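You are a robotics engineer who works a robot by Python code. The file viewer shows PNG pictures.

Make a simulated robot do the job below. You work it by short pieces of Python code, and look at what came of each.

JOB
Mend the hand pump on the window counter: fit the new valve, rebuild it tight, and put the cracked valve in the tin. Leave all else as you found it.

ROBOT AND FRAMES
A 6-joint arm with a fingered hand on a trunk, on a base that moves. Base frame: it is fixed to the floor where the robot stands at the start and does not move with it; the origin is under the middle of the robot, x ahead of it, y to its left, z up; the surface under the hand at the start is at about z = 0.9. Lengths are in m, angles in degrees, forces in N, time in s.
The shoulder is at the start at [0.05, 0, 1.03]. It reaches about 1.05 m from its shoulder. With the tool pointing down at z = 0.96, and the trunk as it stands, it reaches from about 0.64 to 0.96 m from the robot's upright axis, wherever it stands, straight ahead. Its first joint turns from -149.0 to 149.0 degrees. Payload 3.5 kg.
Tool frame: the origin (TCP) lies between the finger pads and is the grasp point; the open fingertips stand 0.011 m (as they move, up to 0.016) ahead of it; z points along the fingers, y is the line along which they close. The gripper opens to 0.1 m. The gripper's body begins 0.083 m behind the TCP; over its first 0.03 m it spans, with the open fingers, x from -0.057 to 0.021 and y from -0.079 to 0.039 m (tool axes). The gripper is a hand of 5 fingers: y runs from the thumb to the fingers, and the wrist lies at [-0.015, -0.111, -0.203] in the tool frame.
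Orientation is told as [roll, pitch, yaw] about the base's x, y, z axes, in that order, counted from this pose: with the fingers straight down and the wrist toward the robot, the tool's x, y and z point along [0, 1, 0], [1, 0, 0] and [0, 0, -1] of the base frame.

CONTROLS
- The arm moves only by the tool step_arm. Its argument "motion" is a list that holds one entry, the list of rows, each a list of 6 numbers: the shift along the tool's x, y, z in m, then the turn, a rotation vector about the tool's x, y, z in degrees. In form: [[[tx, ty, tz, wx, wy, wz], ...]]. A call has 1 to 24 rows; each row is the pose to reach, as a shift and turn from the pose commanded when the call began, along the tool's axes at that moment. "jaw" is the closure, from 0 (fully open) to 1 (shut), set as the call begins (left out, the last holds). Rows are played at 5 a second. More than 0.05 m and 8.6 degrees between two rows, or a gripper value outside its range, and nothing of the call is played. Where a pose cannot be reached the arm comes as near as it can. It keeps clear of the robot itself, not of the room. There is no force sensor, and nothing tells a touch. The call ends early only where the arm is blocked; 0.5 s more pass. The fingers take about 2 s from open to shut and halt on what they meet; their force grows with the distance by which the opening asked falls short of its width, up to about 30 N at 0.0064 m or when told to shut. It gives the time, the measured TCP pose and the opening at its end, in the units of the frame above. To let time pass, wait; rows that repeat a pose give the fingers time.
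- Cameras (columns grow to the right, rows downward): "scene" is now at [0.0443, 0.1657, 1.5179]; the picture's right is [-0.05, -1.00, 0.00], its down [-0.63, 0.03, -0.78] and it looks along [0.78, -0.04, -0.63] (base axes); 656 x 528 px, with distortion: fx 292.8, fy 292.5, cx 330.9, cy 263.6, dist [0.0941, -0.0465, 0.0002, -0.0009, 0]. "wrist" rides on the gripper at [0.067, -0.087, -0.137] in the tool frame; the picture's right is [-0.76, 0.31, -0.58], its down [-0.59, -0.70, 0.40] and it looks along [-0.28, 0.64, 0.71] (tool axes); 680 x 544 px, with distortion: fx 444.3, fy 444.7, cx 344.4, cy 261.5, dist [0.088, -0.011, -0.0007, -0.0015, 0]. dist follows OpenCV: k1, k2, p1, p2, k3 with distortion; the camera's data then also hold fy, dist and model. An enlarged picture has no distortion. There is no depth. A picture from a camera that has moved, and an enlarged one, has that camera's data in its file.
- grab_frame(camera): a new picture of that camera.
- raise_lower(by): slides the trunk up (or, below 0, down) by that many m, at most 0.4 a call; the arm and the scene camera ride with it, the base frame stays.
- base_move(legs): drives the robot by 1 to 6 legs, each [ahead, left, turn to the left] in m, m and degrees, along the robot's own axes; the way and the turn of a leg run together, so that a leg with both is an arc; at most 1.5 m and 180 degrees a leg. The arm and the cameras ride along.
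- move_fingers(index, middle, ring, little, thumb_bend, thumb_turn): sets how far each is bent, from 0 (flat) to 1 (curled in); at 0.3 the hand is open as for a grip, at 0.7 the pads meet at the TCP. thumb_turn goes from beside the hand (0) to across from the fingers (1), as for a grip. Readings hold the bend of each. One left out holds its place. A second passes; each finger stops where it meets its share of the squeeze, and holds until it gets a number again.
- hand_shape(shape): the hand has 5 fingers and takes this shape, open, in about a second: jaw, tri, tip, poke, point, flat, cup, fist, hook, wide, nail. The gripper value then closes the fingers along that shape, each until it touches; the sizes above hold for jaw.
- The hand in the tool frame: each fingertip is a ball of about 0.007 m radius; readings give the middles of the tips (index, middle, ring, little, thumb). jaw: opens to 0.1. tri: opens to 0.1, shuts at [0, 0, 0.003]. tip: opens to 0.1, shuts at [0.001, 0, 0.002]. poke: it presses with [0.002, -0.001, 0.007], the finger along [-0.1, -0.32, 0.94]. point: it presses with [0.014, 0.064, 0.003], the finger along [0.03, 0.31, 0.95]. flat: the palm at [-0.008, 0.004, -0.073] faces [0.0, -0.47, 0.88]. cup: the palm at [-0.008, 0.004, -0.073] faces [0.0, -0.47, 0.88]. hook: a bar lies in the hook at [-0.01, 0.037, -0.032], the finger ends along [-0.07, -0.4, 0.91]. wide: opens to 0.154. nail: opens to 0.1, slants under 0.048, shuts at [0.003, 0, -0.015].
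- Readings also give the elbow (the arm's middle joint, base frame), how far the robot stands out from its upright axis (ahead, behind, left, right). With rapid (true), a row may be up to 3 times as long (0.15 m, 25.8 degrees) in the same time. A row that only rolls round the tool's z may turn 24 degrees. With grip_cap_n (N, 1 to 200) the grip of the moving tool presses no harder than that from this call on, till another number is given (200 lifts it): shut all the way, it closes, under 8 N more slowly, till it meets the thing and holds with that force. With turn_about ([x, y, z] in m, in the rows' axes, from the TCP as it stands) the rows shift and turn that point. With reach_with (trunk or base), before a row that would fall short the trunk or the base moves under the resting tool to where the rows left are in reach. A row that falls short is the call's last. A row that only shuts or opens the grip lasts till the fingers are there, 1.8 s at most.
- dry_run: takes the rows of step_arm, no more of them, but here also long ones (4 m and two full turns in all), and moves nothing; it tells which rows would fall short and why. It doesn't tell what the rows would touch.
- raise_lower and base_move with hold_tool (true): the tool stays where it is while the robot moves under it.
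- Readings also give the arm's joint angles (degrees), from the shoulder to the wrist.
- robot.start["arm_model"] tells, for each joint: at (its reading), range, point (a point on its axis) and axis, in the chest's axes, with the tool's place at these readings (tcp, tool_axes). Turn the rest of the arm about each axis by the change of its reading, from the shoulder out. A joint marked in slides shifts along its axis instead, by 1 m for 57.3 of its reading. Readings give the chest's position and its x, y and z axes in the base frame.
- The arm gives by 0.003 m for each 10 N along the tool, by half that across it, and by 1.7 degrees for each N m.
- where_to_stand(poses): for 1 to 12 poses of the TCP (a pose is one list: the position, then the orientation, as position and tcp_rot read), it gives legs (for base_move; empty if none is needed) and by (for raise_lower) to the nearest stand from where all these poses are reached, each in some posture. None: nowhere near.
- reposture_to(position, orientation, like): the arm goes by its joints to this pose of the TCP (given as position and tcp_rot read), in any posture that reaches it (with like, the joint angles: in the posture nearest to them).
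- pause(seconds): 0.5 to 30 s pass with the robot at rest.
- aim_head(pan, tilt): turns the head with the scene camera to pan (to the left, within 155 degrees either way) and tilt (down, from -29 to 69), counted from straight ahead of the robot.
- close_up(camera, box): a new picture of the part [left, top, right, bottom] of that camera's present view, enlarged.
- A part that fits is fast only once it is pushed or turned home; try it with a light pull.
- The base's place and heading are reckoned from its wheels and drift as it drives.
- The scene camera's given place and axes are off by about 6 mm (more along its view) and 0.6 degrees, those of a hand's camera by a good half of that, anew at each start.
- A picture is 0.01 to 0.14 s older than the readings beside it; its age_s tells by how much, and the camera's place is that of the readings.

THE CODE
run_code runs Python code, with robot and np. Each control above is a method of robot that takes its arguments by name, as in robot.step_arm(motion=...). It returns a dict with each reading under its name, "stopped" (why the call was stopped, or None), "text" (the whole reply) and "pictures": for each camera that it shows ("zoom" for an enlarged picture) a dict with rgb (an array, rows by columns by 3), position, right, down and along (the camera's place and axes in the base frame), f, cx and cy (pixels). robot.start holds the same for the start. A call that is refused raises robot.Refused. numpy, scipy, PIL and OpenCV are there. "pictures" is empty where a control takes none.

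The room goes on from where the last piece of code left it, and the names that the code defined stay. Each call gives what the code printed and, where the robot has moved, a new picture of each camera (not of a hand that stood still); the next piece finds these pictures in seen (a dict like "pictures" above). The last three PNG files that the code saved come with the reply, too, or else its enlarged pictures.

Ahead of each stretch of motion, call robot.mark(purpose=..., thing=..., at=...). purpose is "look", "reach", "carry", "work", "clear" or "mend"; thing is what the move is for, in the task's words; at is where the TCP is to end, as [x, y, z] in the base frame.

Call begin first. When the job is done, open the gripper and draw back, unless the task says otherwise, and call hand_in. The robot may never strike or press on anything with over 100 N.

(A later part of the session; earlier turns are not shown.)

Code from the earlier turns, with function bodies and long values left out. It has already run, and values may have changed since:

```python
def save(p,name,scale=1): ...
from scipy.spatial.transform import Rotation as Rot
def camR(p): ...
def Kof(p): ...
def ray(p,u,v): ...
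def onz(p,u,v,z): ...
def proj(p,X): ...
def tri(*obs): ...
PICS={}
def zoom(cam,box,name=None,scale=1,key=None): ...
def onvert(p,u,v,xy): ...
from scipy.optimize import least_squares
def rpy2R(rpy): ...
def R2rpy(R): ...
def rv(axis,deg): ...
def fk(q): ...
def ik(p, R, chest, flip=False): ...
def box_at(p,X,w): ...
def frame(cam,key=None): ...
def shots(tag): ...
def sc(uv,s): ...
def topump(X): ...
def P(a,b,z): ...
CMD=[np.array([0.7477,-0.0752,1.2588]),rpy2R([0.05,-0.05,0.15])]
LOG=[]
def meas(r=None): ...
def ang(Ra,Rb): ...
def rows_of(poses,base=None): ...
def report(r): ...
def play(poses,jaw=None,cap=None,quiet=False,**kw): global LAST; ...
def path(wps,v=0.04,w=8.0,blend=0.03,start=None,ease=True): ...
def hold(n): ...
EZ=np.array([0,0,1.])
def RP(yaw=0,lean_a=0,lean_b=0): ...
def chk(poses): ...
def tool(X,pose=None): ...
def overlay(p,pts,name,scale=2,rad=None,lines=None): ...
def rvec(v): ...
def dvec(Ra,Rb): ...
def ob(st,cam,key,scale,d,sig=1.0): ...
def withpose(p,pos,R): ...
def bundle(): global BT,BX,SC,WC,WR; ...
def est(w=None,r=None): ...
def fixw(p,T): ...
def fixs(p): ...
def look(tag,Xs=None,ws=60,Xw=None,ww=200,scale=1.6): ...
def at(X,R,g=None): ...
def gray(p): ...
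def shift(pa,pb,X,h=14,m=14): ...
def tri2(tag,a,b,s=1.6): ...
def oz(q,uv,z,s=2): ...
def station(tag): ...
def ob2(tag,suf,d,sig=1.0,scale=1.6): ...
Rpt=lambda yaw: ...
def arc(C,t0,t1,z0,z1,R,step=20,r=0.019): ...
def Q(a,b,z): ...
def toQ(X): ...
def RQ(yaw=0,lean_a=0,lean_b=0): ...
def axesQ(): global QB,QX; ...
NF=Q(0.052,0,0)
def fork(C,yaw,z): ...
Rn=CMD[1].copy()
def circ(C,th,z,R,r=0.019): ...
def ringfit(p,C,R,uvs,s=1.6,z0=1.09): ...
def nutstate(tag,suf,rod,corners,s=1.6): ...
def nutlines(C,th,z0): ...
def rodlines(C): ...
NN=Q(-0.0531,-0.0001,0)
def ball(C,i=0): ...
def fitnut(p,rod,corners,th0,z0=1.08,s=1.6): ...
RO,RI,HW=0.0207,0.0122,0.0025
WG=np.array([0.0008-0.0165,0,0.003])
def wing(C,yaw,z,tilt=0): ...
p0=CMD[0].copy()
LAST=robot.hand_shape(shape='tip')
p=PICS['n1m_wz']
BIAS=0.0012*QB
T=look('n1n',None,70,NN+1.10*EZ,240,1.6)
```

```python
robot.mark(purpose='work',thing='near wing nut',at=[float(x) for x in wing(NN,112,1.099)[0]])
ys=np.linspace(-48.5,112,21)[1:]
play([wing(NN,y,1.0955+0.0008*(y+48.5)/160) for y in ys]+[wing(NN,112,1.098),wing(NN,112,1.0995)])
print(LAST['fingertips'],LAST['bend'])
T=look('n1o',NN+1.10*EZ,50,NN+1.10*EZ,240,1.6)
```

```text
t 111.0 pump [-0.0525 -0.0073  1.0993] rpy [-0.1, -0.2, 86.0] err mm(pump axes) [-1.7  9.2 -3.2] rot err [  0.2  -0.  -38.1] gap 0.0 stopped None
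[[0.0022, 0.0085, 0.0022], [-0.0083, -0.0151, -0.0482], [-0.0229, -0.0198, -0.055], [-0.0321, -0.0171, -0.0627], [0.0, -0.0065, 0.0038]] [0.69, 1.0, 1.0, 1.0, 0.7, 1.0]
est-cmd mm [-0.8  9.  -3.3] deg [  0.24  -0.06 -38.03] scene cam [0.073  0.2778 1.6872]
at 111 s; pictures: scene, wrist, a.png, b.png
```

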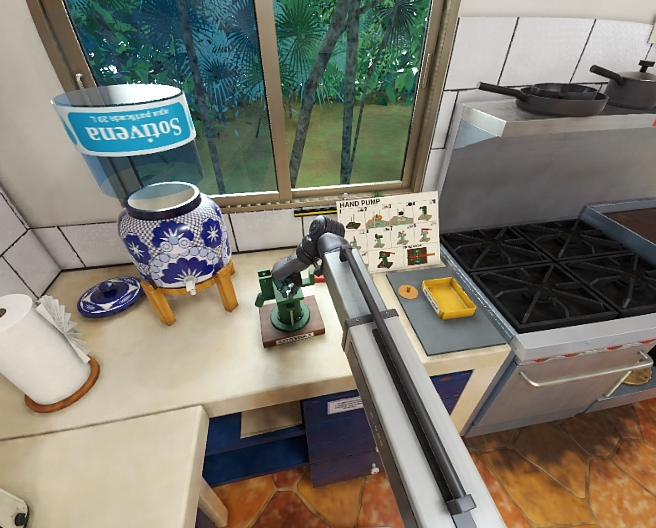

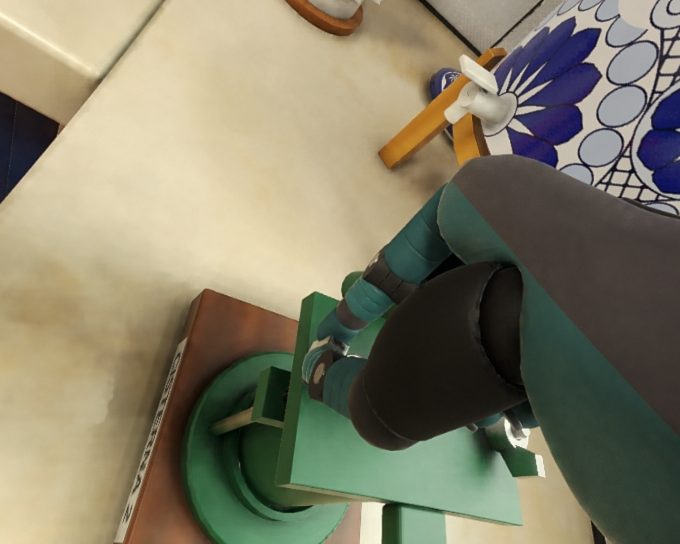

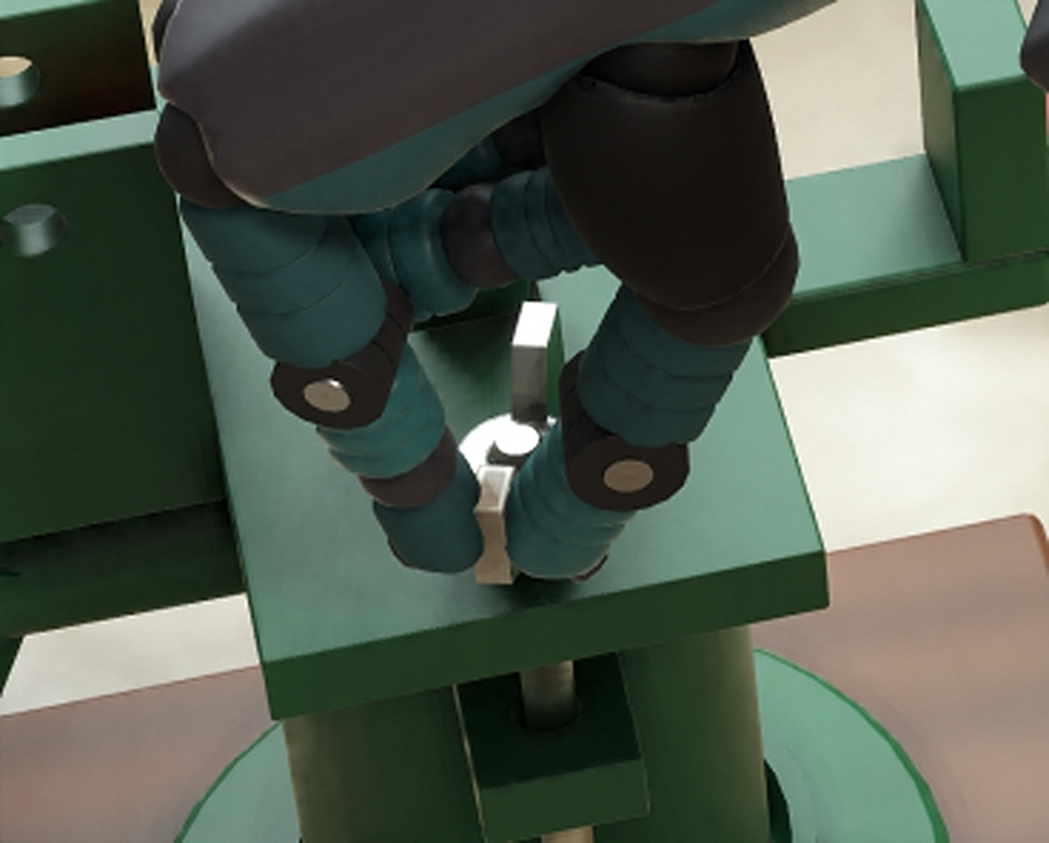

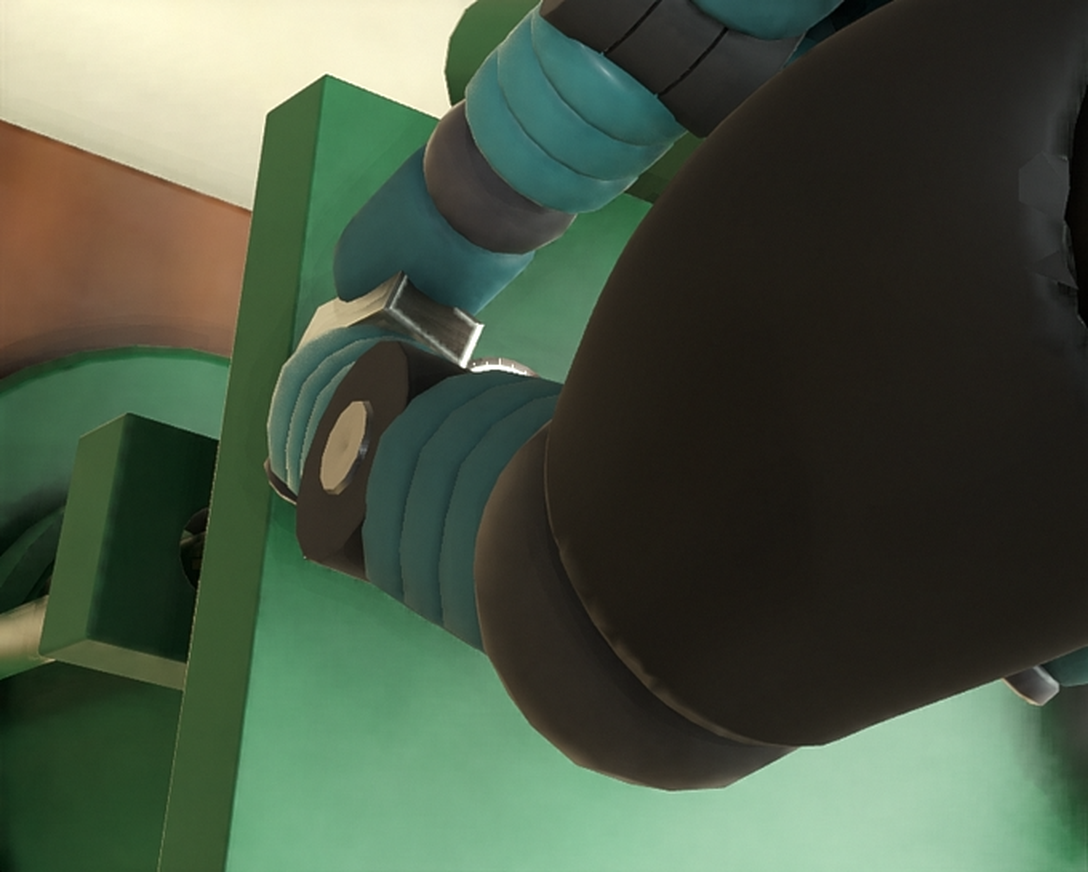

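```python
print(LAST['text']);print([k for k in LAST])
```

```text
clock: 111.0
position: [0.6773, 0.3679, 1.0993]
tcp_rot: [-0.1, -0.2, 86.0]
finger_gap: 0.0
shape: tip
bend: [0.69, 1.0, 1.0, 1.0, 0.7, 1.0]
fingertips: [[0.0022, 0.0085, 0.0022], [-0.0083, -0.0151, -0.0482], [-0.0229, -0.0198, -0.055], [-0.0321, -0.0171, -0.0627], [0.0, -0.0065, 0.0038]]
joint angles: [-13.2, 99.3, 0.0, 8.6, 35.4, -87.2, -70.7]
elbow: [0.5876, 0.231, 1.2845]
out of reach, approached as far as the arm can: row 16 (row 16: the arm would meet the robot's body; short by 0.002 m and 6.0 degrees)
joints allow a turn about the tool's z of: [170.0, 0.0]
trunk travel left (down, up): [-0.695, 0.015]
robot x, y, heading: [0.0291, 0.1085, -0.1]
stands out: [0.712, 0.336, 0.31, 0.31]
chest position: [0.0282, 0.1119, 1.2001]
chest axes: [[1.0, 0.001, 0.0007], [-0.001, 1.0, -0.0012], [-0.0007, 0.0012, 1.0]]
head pan, tilt: [-2.9, 38.8]
['stopped', 'text', 'clock', 'position', 'tcp_rot', 'finger_gap', 'shape', 'bend', 'fingertips', 'joint angles', 'elbow', 'out of reach, approached as far as the arm can', "joints allow a turn about the tool's z of", 'trunk travel left (down, up)', 'robot x, y, heading', 'stands out', 'chest position', 'chest axes', 'head pan, tilt', 'pictures']
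at 111 s; pictures: none, as the robot has not moved
```

```python
for wz in (0,3,-1,-3):
    r=robot.dry_run(motion=[[[0,0,0,0,0,wz]]]);print(wz,r['text'])
print(meas()[0],wing(NN,74,1.0961)[0],wing(NN,80,1.0961)[0],T[0],R2rpy(T[1]))
```

```text
0 every row is in reach
fingertips at the last pose, as now bent (base frame): [[0.676, 0.376, 1.097], [0.684, 0.352, 1.148], [0.699, 0.346, 1.154], [0.708, 0.349, 1.162], [0.677, 0.361, 1.096]]
3 every row is in reach
fingertips at the last pose, as now bent (base frame): [[0.677, 0.376, 1.097], [0.684, 0.352, 1.148], [0.698, 0.345, 1.154], [0.707, 0.347, 1.162], [0.677, 0.361, 1.096]]
-1 every row is in reach
fingertips at the last pose, as now bent (base frame): [[0.676, 0.376, 1.097], [0.685, 0.353, 1.148], [0.699, 0.347, 1.154], [0.709, 0.349, 1.162], [0.677, 0.361, 1.096]]
-3 would fall short: row 1 (row 1: the arm would meet the robot's body; short by 0.0 m and 3.0 degrees; no clear posture reaches the last pose from here; it does with the base -0.071 m ahead and -0.071 to the left; it does with the tool turned by [15.0, 0.0, 0.0] degrees about the base axes; with reach_with the robot looks for a place from which the rows are in reach)
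fingertips at the last pose, as now bent (base frame): [[0.676, 0.376, 1.097], [0.685, 0.353, 1.148], [0.7, 0.348, 1.154], [0.709, 0.35, 1.162], [0.677, 0.361, 1.096]]
[0.6773 0.3679 1.0993] [0.6775 0.3689 1.0991] [0.6775 0.3672 1.0991] [0.6782 0.3679 1.0992] [-0.0957 -0.2284 86.0706]
at 111 s; pictures: scene, wrist
```

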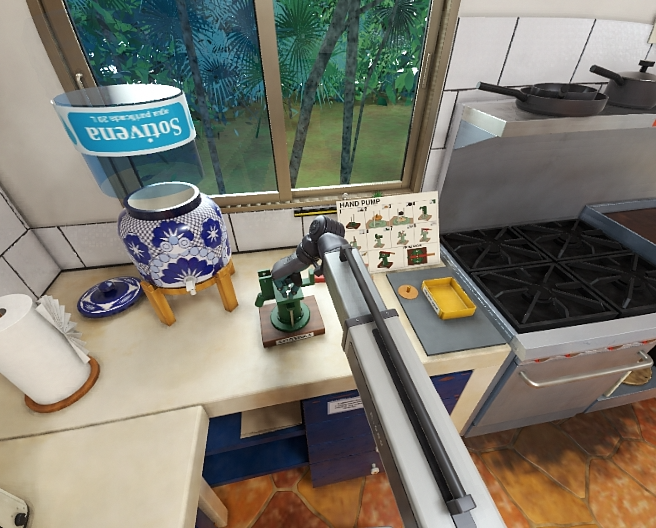

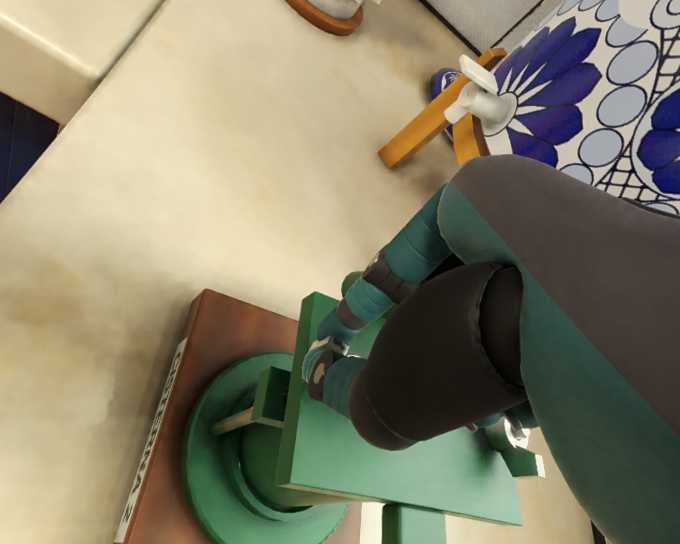

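```python
import re,json
def drytips(row):
    t=robot.dry_run(motion=[[row]])['text'];return np.array(json.loads(t.split('(base frame): ')[1].split('\n')[0]))
def getcmd():
    rng=np.random.default_rng(0);A=[];B=[];tips=np.array(LAST['fingertips'])
    for d in [np.array(x,float) for x in ([.3,0,0],[-.3,0,0],[0,.3,0],[0,-.3,0],[0,0,.3],[0,0,-.3])]:
        d=d+rng.uniform(-.001,.001,3);A.append(tips+d);B.append(drytips([float(x) for x in d]+[0,0,0]))
    A=np.vstack(A);B=np.vstack(B);R=Rot.align_vectors(B-B.mean(0),A-A.mean(0))[0].as_matrix()
    return B.mean(0)-R@A.mean(0),R
import time;t0=time.time()
pc,Rc=getcmd();print(time.time()-t0,pc,R2rpy(Rc),'nut axis',toQ(pc+Rc@WG))
CMD[0],CMD[1]=pc,Rc
def dry(poses):
    t=robot.dry_run(motion=[rows_of(poses)])['text'].split('\nfingertips')[0];return t
def play(poses,jaw=None,cap=None,quiet=False,**kw):
    global LAST
    for i in range(0,len(poses),24):
        ch=poses[i:i+24];k=dict(kw)
        if i==0:
            if jaw is not None:k['jaw']=float(jaw)
            if cap is not None:k['grip_cap_n']=cap
        t=dry(ch)
        if 'every row' not in t: raise RuntimeError('not played: '+t)
        r=robot.step_arm(motion=[rows_of(ch)],**k);LAST=r
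        CMD[0],CMD[1]=np.array(ch[-1][0]),np.array(ch[-1][1])
        LOG.append((CMD[0].copy(),CMD[1].copy(),{k:v for k,v in r.items() if k!='pictures'}))
        if r['stopped'] or 'out of reach' in r['text']:
            print('ENDED EARLY',r['text']);CMD[0],CMD[1]=getcmd();raise RuntimeError('ended early')
    if not quiet: report(r)
    return r
for C,nm in ((NN,'near'),(NF,'far')):
  for lean in (0,10,20):
    print(nm,lean,[(y,'ok' if 'every' in dry([at(C+1.13*EZ,RQ(y*0.5,lean),WG),at(C+1.097*EZ,RQ(y,lean),WG)]) else 'X') for y in (-95,-80,60,70,80,90,100,115)])
```

```text
3.4705379009246826 [0.6775 0.3678 1.0992] [ 0.0268  0.0719 85.9238] nut axis [-0.0534 -0.      1.0962]
near 0 [(-95, 'ok'), (-80, 'ok'), (60, 'ok'), (70, 'ok'), (80, 'X'), (90, 'X'), (100, 'X'), (115, 'X')]
near 10 [(-95, 'ok'), (-80, 'ok'), (60, 'ok'), (70, 'ok'), (80, 'ok'), (90, 'ok'), (100, 'ok'), (115, 'ok')]
near 20 [(-95, 'ok'), (-80, 'ok'), (60, 'ok'), (70, 'ok'), (80, 'ok'), (90, 'ok'), (100, 'ok'), (115, 'ok')]
far 0 [(-95, 'ok'), (-80, 'ok'), (60, 'ok'), (70, 'ok'), (80, 'X'), (90, 'X'), (100, 'X'), (115, 'X')]
far 10 [(-95, 'ok'), (-80, 'ok'), (60, 'ok'), (70, 'ok'), (80, 'ok'), (90, 'ok'), (100, 'ok'), (115, 'ok')]
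far 20 [(-95, 'ok'), (-80, 'ok'), (60, 'ok'), (70, 'ok'), (80, 'ok'), (90, 'ok'), (100, 'ok'), (115, 'ok')]
at 111 s; pictures: scene, wrist
```

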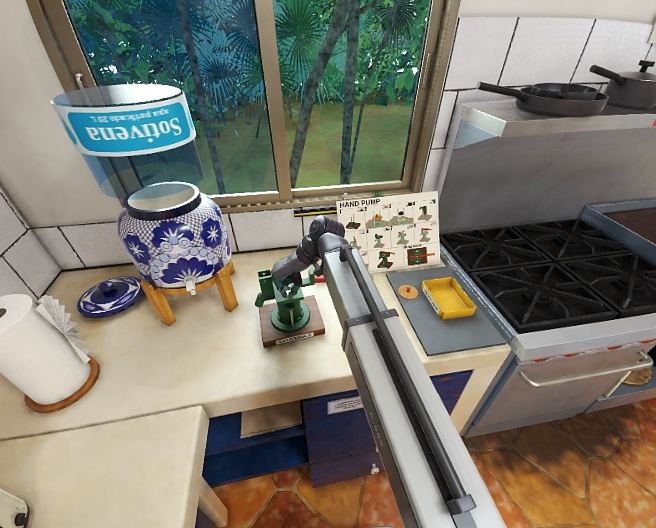

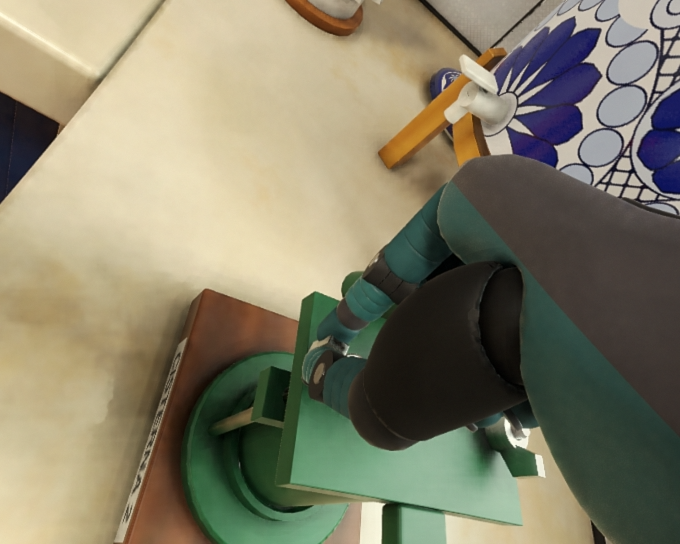

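```python
BIAS=np.zeros(3)
fitnut(PICS['n1o_sz'],(516,438),[(-1,RO,HW,.023,(526,303)),(-1,RO,-HW,.023,(557,303)),(-1,RI,-HW,.023,(547,346)),(-1,RI,HW,.023,(514,346)),(1,RI,-HW,.023,(481,466)),(1,RI,HW,.023,(512,466))],164)
play(path([(CMD[0]+0.0035*EZ,CMD[1])],v=0.0015))
print(LAST['fingertips'],LAST['bend'])
T=look('n1p',NN+1.10*EZ,50,NN+1.10*EZ,240,1.6)
```

```text
axis [-0.0522 -0.0001  1.0965] angle 159.4 rise 1.90 mm res 2.9
t 111.7 pump [-0.0527 -0.0077  1.0992] rpy [0.0, -0.2, 86.0] err mm(pump axes) [-0.4 -0.2 -3.5] rot err [ 0.3 -0.   0.1] gap 0.0009 stopped None
[[0.0022, 0.0085, 0.0022], [-0.0083, -0.0151, -0.0482], [-0.0229, -0.0198, -0.055], [-0.0321, -0.0171, -0.0627], [0.0, -0.0065, 0.0038]] [0.69, 1.0, 1.0, 1.0, 0.7, 1.0]
est-cmd mm [ 0.5 -0.3 -3.5] deg [ 0.28 -0.07  0.11] scene cam [0.0728 0.2778 1.6872]
at 112 s; pictures: scene, wrist, a.png, b.png
```

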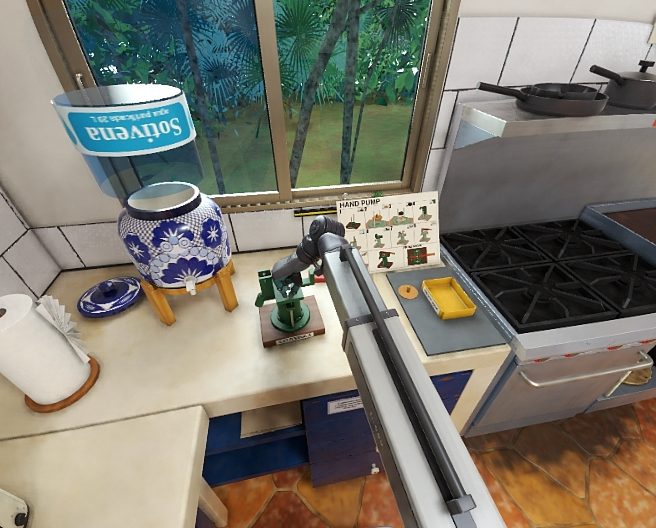

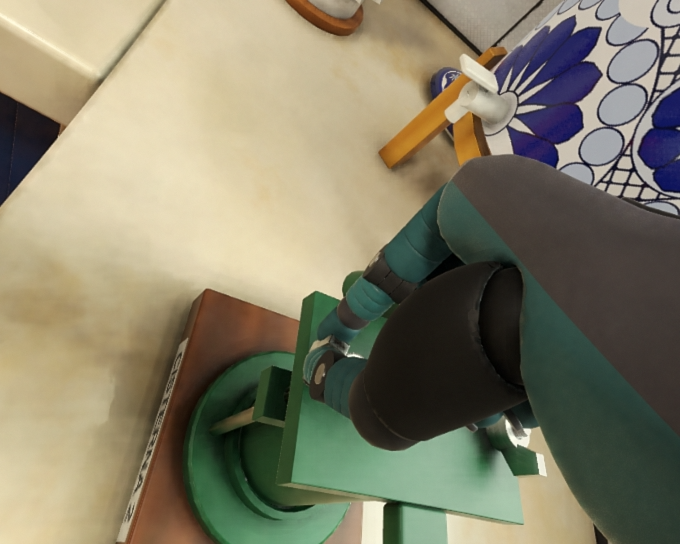

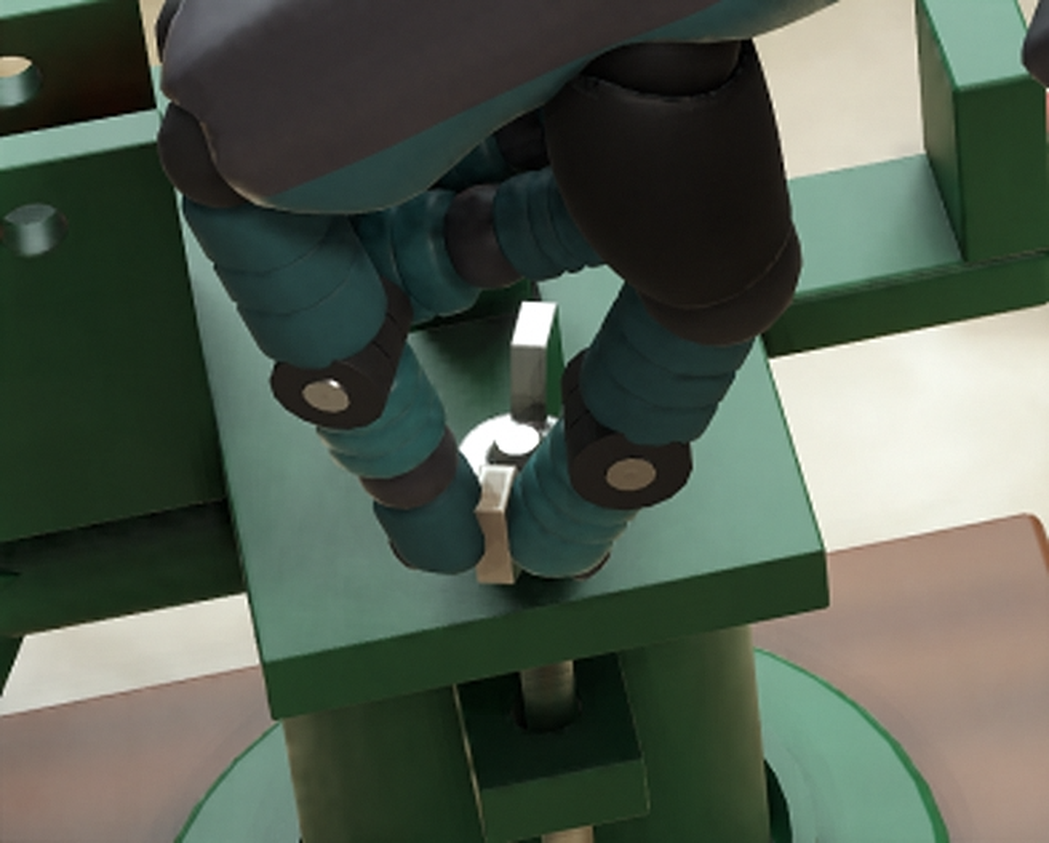

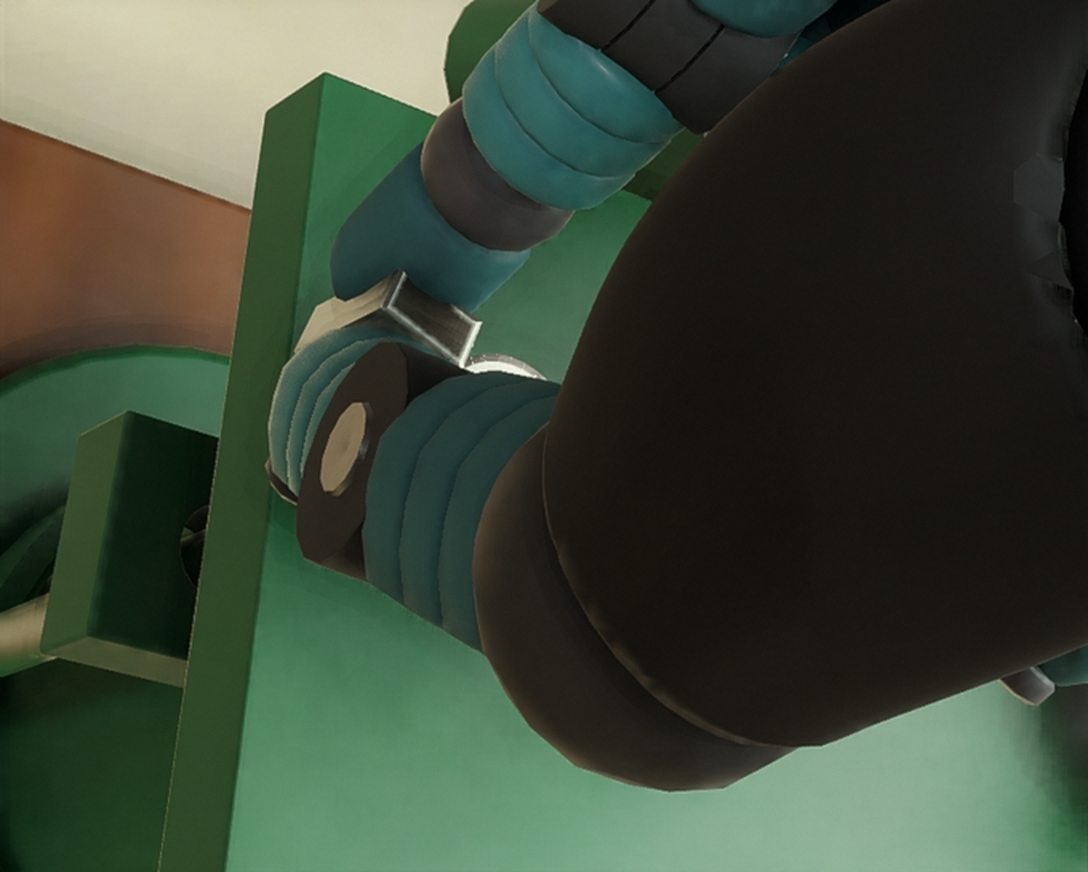

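```python
print(LAST['text']);pc,Rc=getcmd();print(pc,CMD[0],R2rpy(Rc))
```

```text
clock: 111.7
position: [0.6771, 0.3675, 1.0992]
tcp_rot: [0.0, -0.2, 86.0]
finger_gap: 0.0009
shape: tip
bend: [0.69, 1.0, 1.0, 1.0, 0.7, 1.0]
fingertips: [[0.0022, 0.0085, 0.0022], [-0.0083, -0.0151, -0.0482], [-0.0229, -0.0198, -0.055], [-0.0321, -0.0171, -0.0627], [0.0, -0.0065, 0.0038]]
joint angles: [-13.2, 99.3, 0.0, 8.6, 35.4, -87.2, -70.6]
elbow: [0.5894, 0.2309, 1.2878]
joints allow a turn about the tool's z of: [170.0, 0.0]
trunk travel left (down, up): [-0.695, 0.015]
robot x, y, heading: [0.0292, 0.1085, -0.1]
stands out: [0.712, 0.336, 0.31, 0.31]
chest position: [0.0281, 0.1119, 1.2001]
chest axes: [[1.0, 0.001, 0.0007], [-0.001, 1.0, -0.0013], [-0.0007, 0.0013, 1.0]]
head pan, tilt: [-2.9, 38.8]
[0.6777 0.3676 1.0998] [0.6775 0.3678 1.1027] [-0.0307  0.0703 85.8938]
at 112 s; pictures: scene, wrist
```

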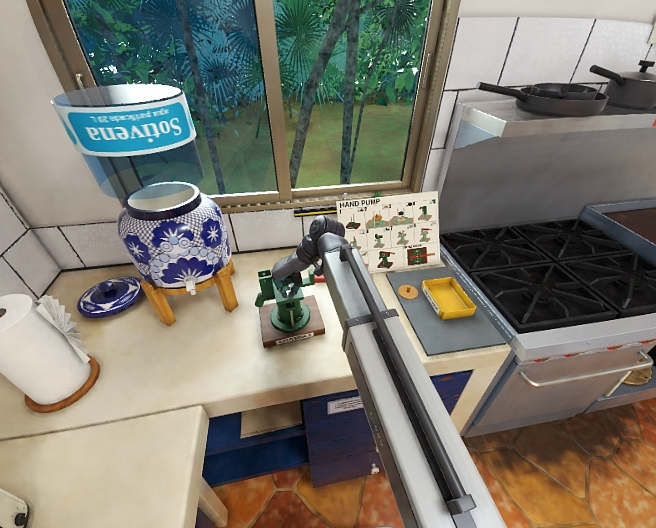

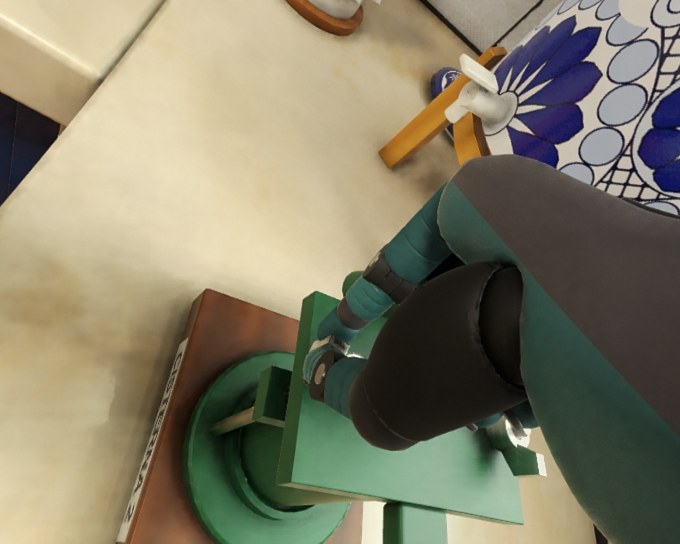

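```python
CMD[0],CMD[1]=pc,Rc
play([wing(NN,70,1.0975),wing(NN,68,1.099),wing(NN,68,1.1002)])
print(LAST['fingertips'],LAST['bend'])
T=look('n1q',NN+1.10*EZ,50,NN+1.10*EZ,240,1.6)
```

```text
t 112.5 pump [-0.0529 -0.0078  1.0995] rpy [0.1, 0.1, 80.3] err mm(pump axes) [-1.1 -1.8 -3.7] rot err [-0.1  0.1  0.2] gap 0.0003 stopped None
[[0.0025, 0.007, 0.0021], [-0.0083, -0.0151, -0.0482], [-0.0229, -0.0198, -0.055], [-0.0321, -0.0171, -0.0627], [0.0, -0.0065, 0.0038]] [0.7, 1.0, 1.0, 1.0, 0.7, 1.0]
est-cmd mm [-0.3 -1.  -3.3] deg [-0.12  0.19  0.22] scene cam [0.0732 0.2775 1.6871]
at 113 s; pictures: scene, wrist, a.png, b.png
```

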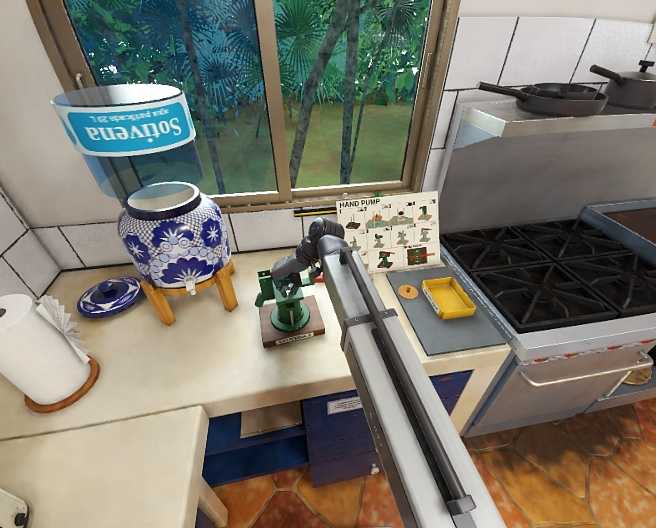

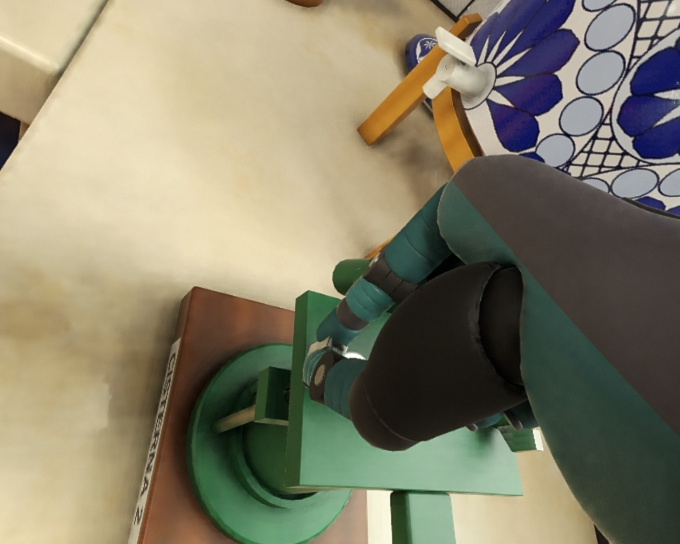

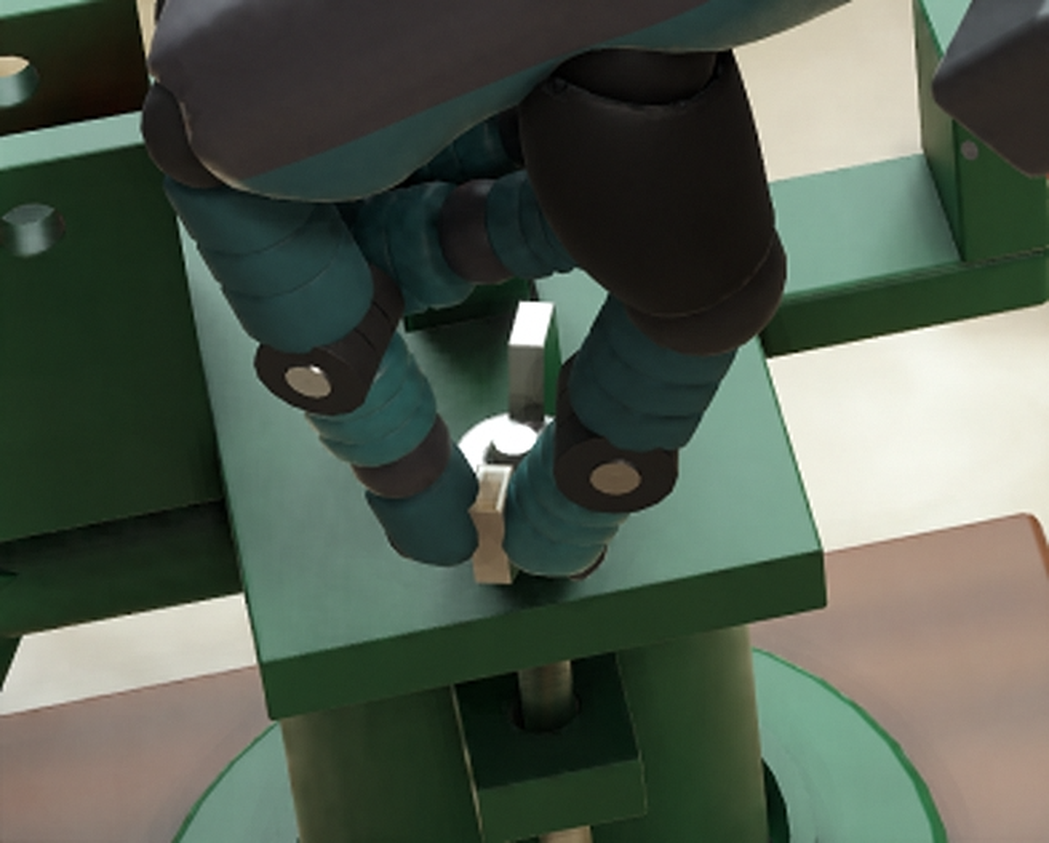

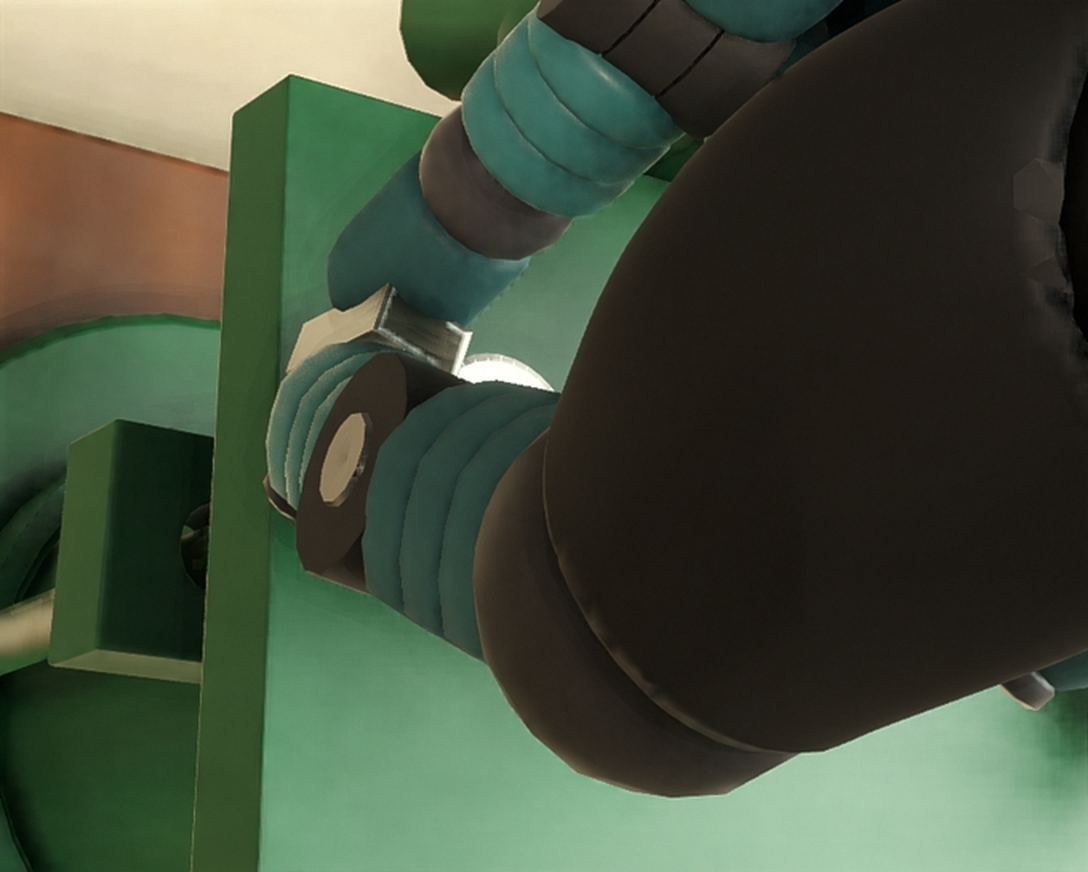

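```python
robot.mark(purpose='clear',thing='near wing nut',at=[float(x) for x in wing(NN,60,1.14)[0]])
play([wing(NN,68,1.0965)]*3,jaw=0.72,quiet=True)
play(path([wing(NN,66,1.115),wing(NN,50,1.145)],v=0.02,blend=0.01),quiet=True)
robot.mark(purpose='reach',thing='near wing nut',at=[float(x) for x in NN+1.11*EZ])
LAST=robot.hand_shape(shape='point');print(LAST['fingertips'],LAST['bend'],LAST['finger_gap'])
TIP=np.array([0.0141,0.0645,-0.0048]);Rn=RQ(32)@rv([1,0,0],18)
play(path([circ(NN,95,1.135,Rn),circ(NN,95,1.115,Rn)],v=0.02,blend=0.01),jaw=0.0,cap=10);print(LAST['fingertips'],LAST['bend'],LAST['finger_gap']);ball(NN)
T=look('n1r',NN+1.10*EZ,50,NN+1.10*EZ,240,1.6)
```

```text
[[0.0144, 0.0634, -0.0036], [-0.0102, -0.0171, -0.037], [-0.0246, -0.0206, -0.0442], [-0.0347, -0.0184, -0.0477], [0.0182, 0.0308, -0.024]] [0.24, 0.95, 0.96, 0.96, 0.95, 0.61] 0.0
t 118.5 pump [-0.0802 -0.041   1.1297] rpy [-0.2, 17.9, 44.1] err mm(pump axes) [ 1.3  0.  -0.7] rot err [-0.1 -0.2  0.1] gap 0.0 stopped None
[[0.0143, 0.0625, -0.0027], [-0.0092, -0.0198, -0.0453], [-0.0235, -0.0222, -0.051], [-0.0342, -0.0194, -0.0551], [0.0176, 0.0303, -0.0232]] [0.26, 1.0, 1.0, 1.0, 1.0, 0.86] 0.0
  tip [ 0.0143  0.0625 -0.0027] theta 102 r 0.0182 z 1.1136 err [-0.8  1.2  0.3]
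est-cmd mm [ 1.5 -0.7 -0.4] deg [-0.09 -0.14  0.08] scene cam [0.0731 0.2775 1.6872]
at 119 s; pictures: scene, wrist, a.png, b.png
```

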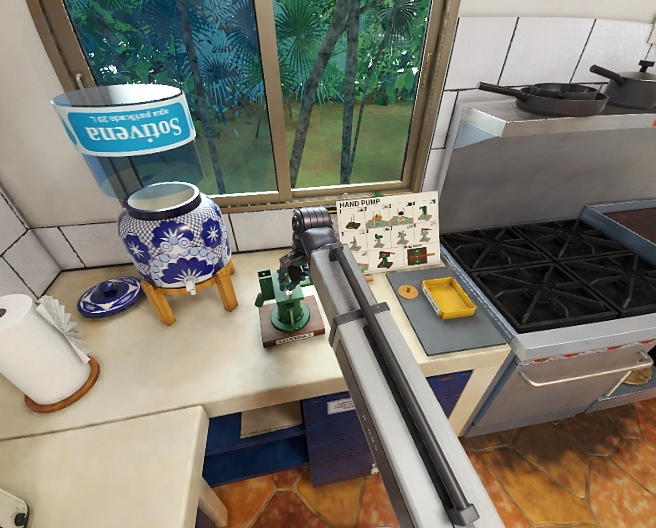

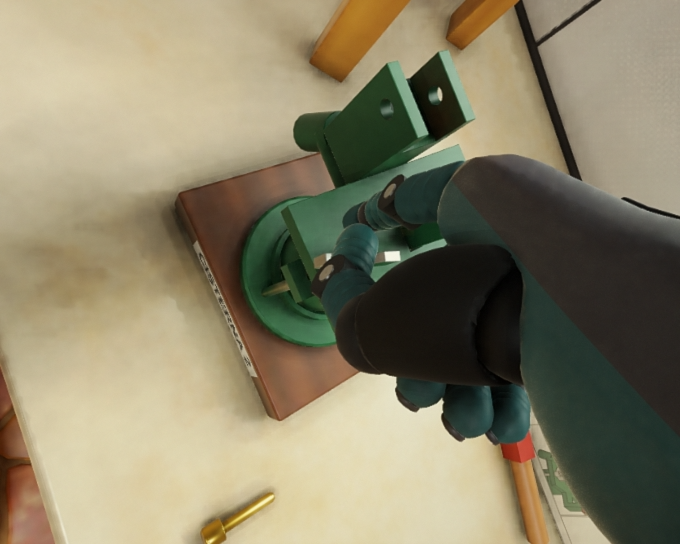

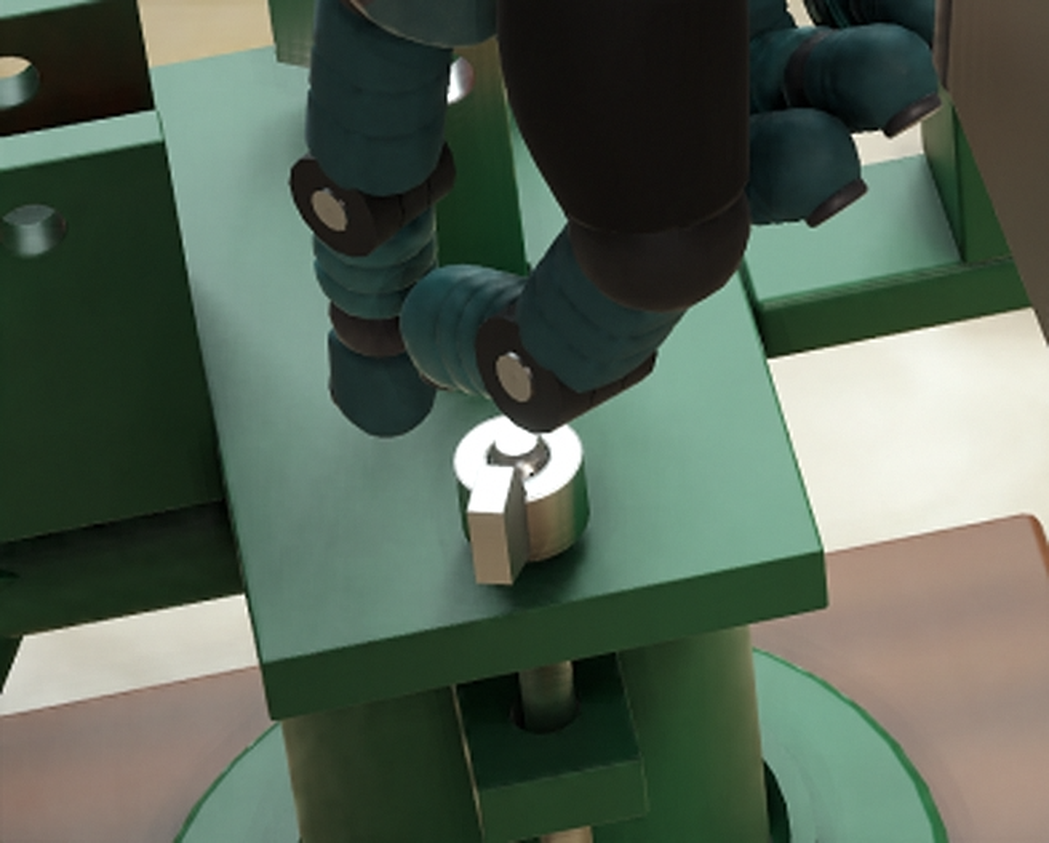

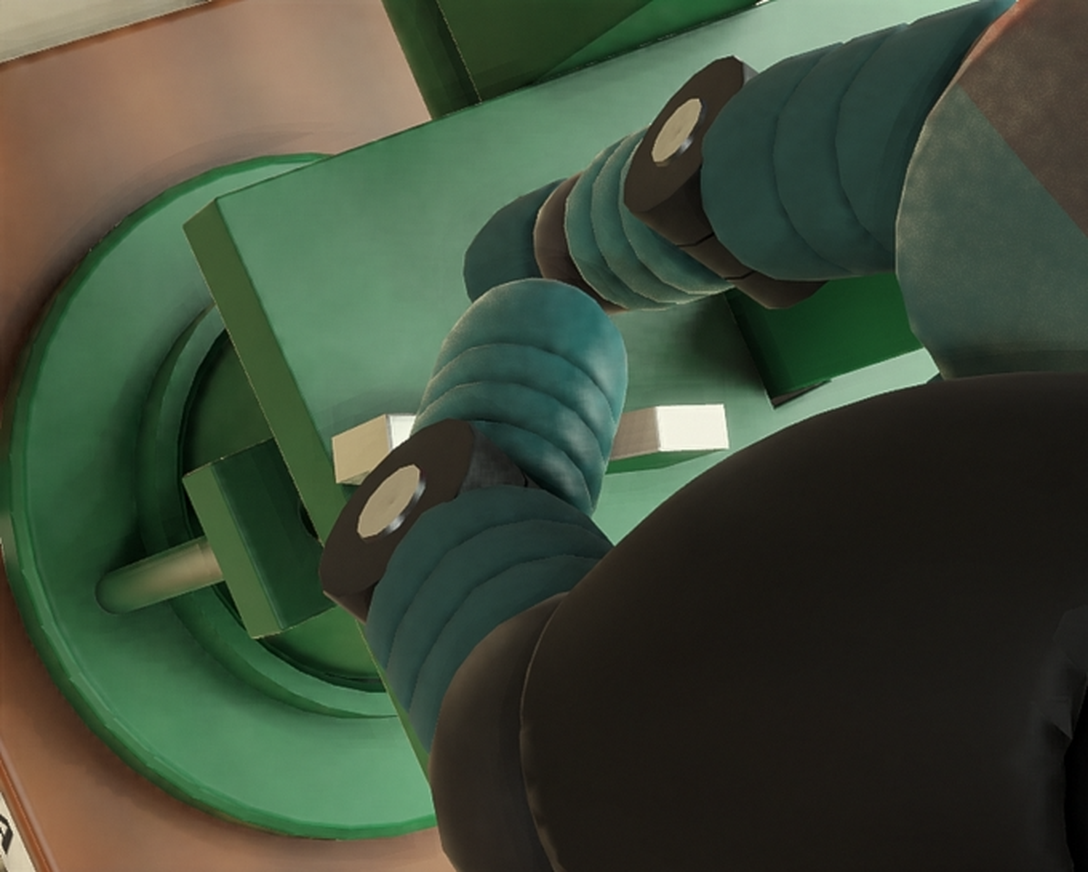

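```python
TIP=np.array([0.0142,0.0622,-0.003])
play(path([circ(NN,100,1.095,Rn)],v=0.012),quiet=True);th=100
robot.mark(purpose='work',thing='near wing nut',at=[float(x) for x in CMD[0]])
for t1 in (210,310):
    play(arc(NN,th,t1,1.095,1.095,Rn,step=22),quiet=True);th=t1;print(th,LAST['bend'],LAST['finger_gap']);ball(NN)
T=look('n1s',NN+1.10*EZ,50,NN+1.10*EZ,240,1.6)
```

```text
210 [0.26, 1.0, 1.0, 1.0, 1.0, 0.86] 0.0
  tip [ 0.015   0.0618 -0.0034] theta -152 r 0.0193 z 1.0955 err [0.7 0.  0.3]
310 [0.29, 1.0, 1.0, 1.0, 1.0, 0.86] 0.0931
  tip [ 0.012   0.0586 -0.0025] theta -61 r 0.0210 z 1.0956 err [-1.1 -0.3  1.1]
est-cmd mm [ 1.  -1.3 -1.4] deg [-0.06 -0.11  0.2 ] scene cam [0.0729 0.2771 1.6872]
at 124 s; pictures: scene, wrist, a.png, b.png
```

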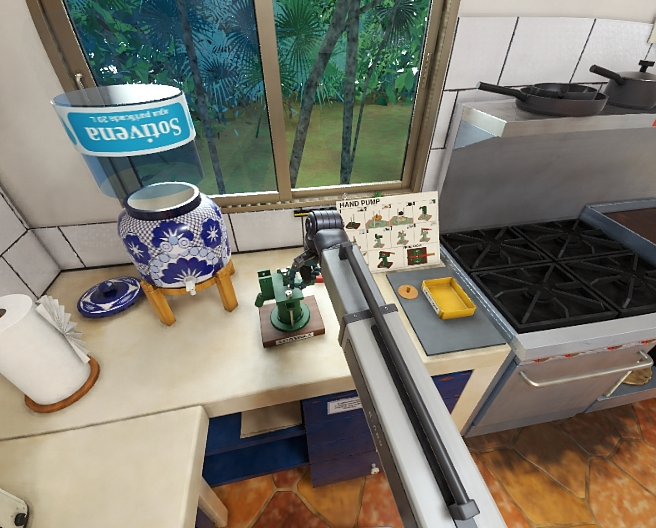

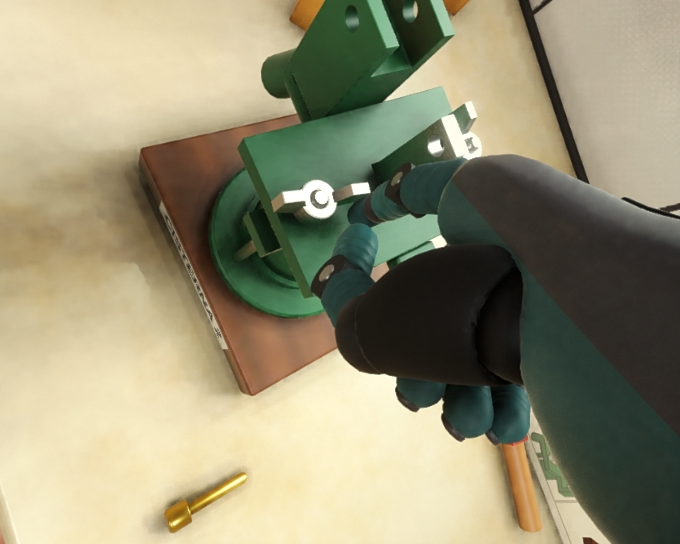

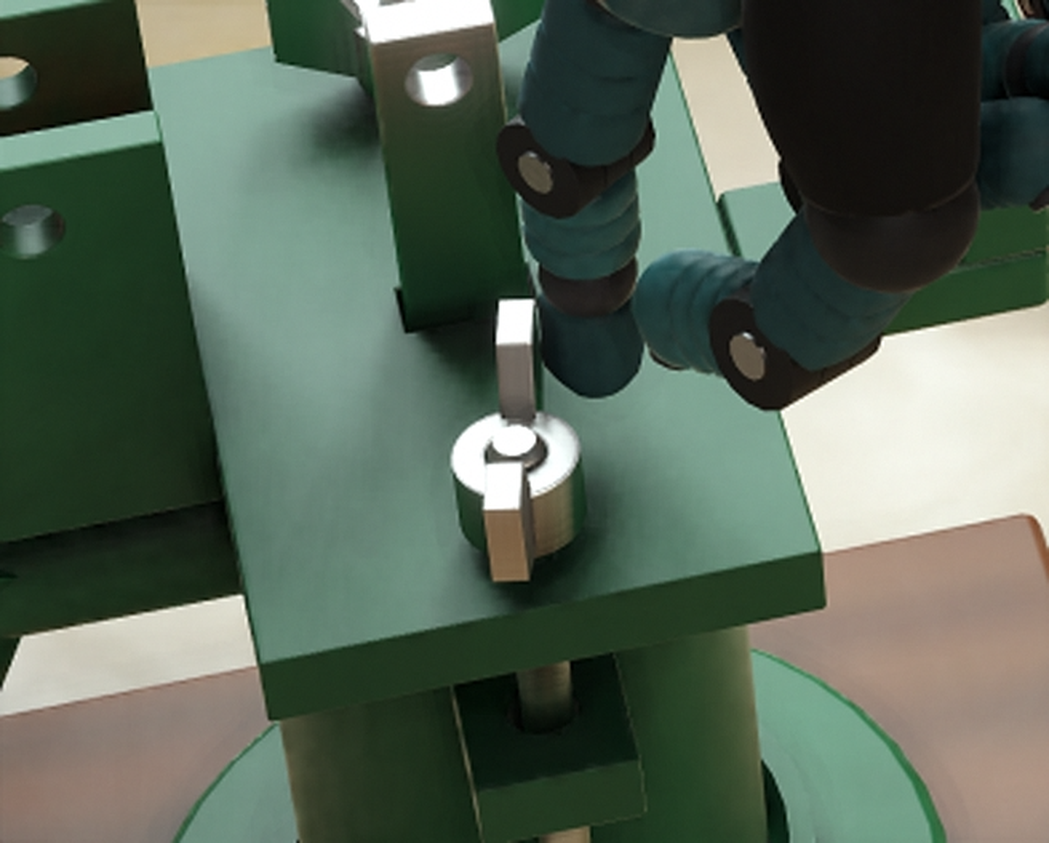

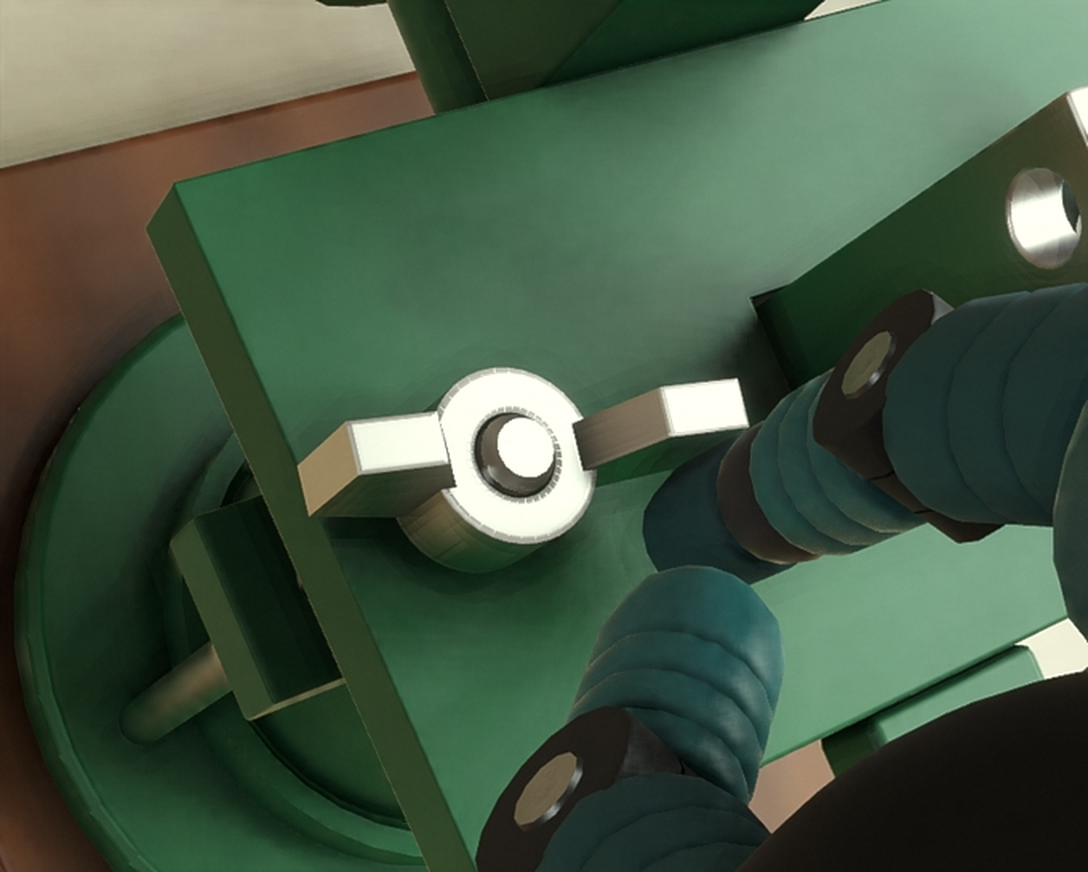

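```python
fitnut(PICS['n1s_wz'],(524,447),[(1,RO,HW,.023,(739,378)),(1,RO,-HW,.023,(749,427)),(1,RI,-HW,.023,(668,436)),(1,RI,HW,.023,(661,387)),(-1,RO,-HW,.023,(348,422)),(-1,RO,HW,.023,(359,475))],-15)
play(arc(NN,310,670,1.095,1.096,Rn,step=24,r=0.018),quiet=True);th=310;print(th,LAST['bend'],LAST['finger_gap']);ball(NN)
T=look('n1t',NN+1.10*EZ,50,NN+1.10*EZ,240,1.6)
```

```text
axis [-0.0537 -0.0002  1.0965] angle -10.9 rise 3.00 mm res 3.4
310 [0.29, 1.0, 1.0, 1.0, 1.0, 0.86] 0.0931
  tip [ 0.0104  0.0576 -0.0016] theta -64 r 0.0217 z 1.0961 err [ 0.  -1.3  1. ]
est-cmd mm [-0.2 -0.9 -0.5] deg [ 0.01 -0.07  0.22] scene cam [0.0728 0.2771 1.6872]
at 127 s; pictures: scene, wrist, a.png, b.png
```

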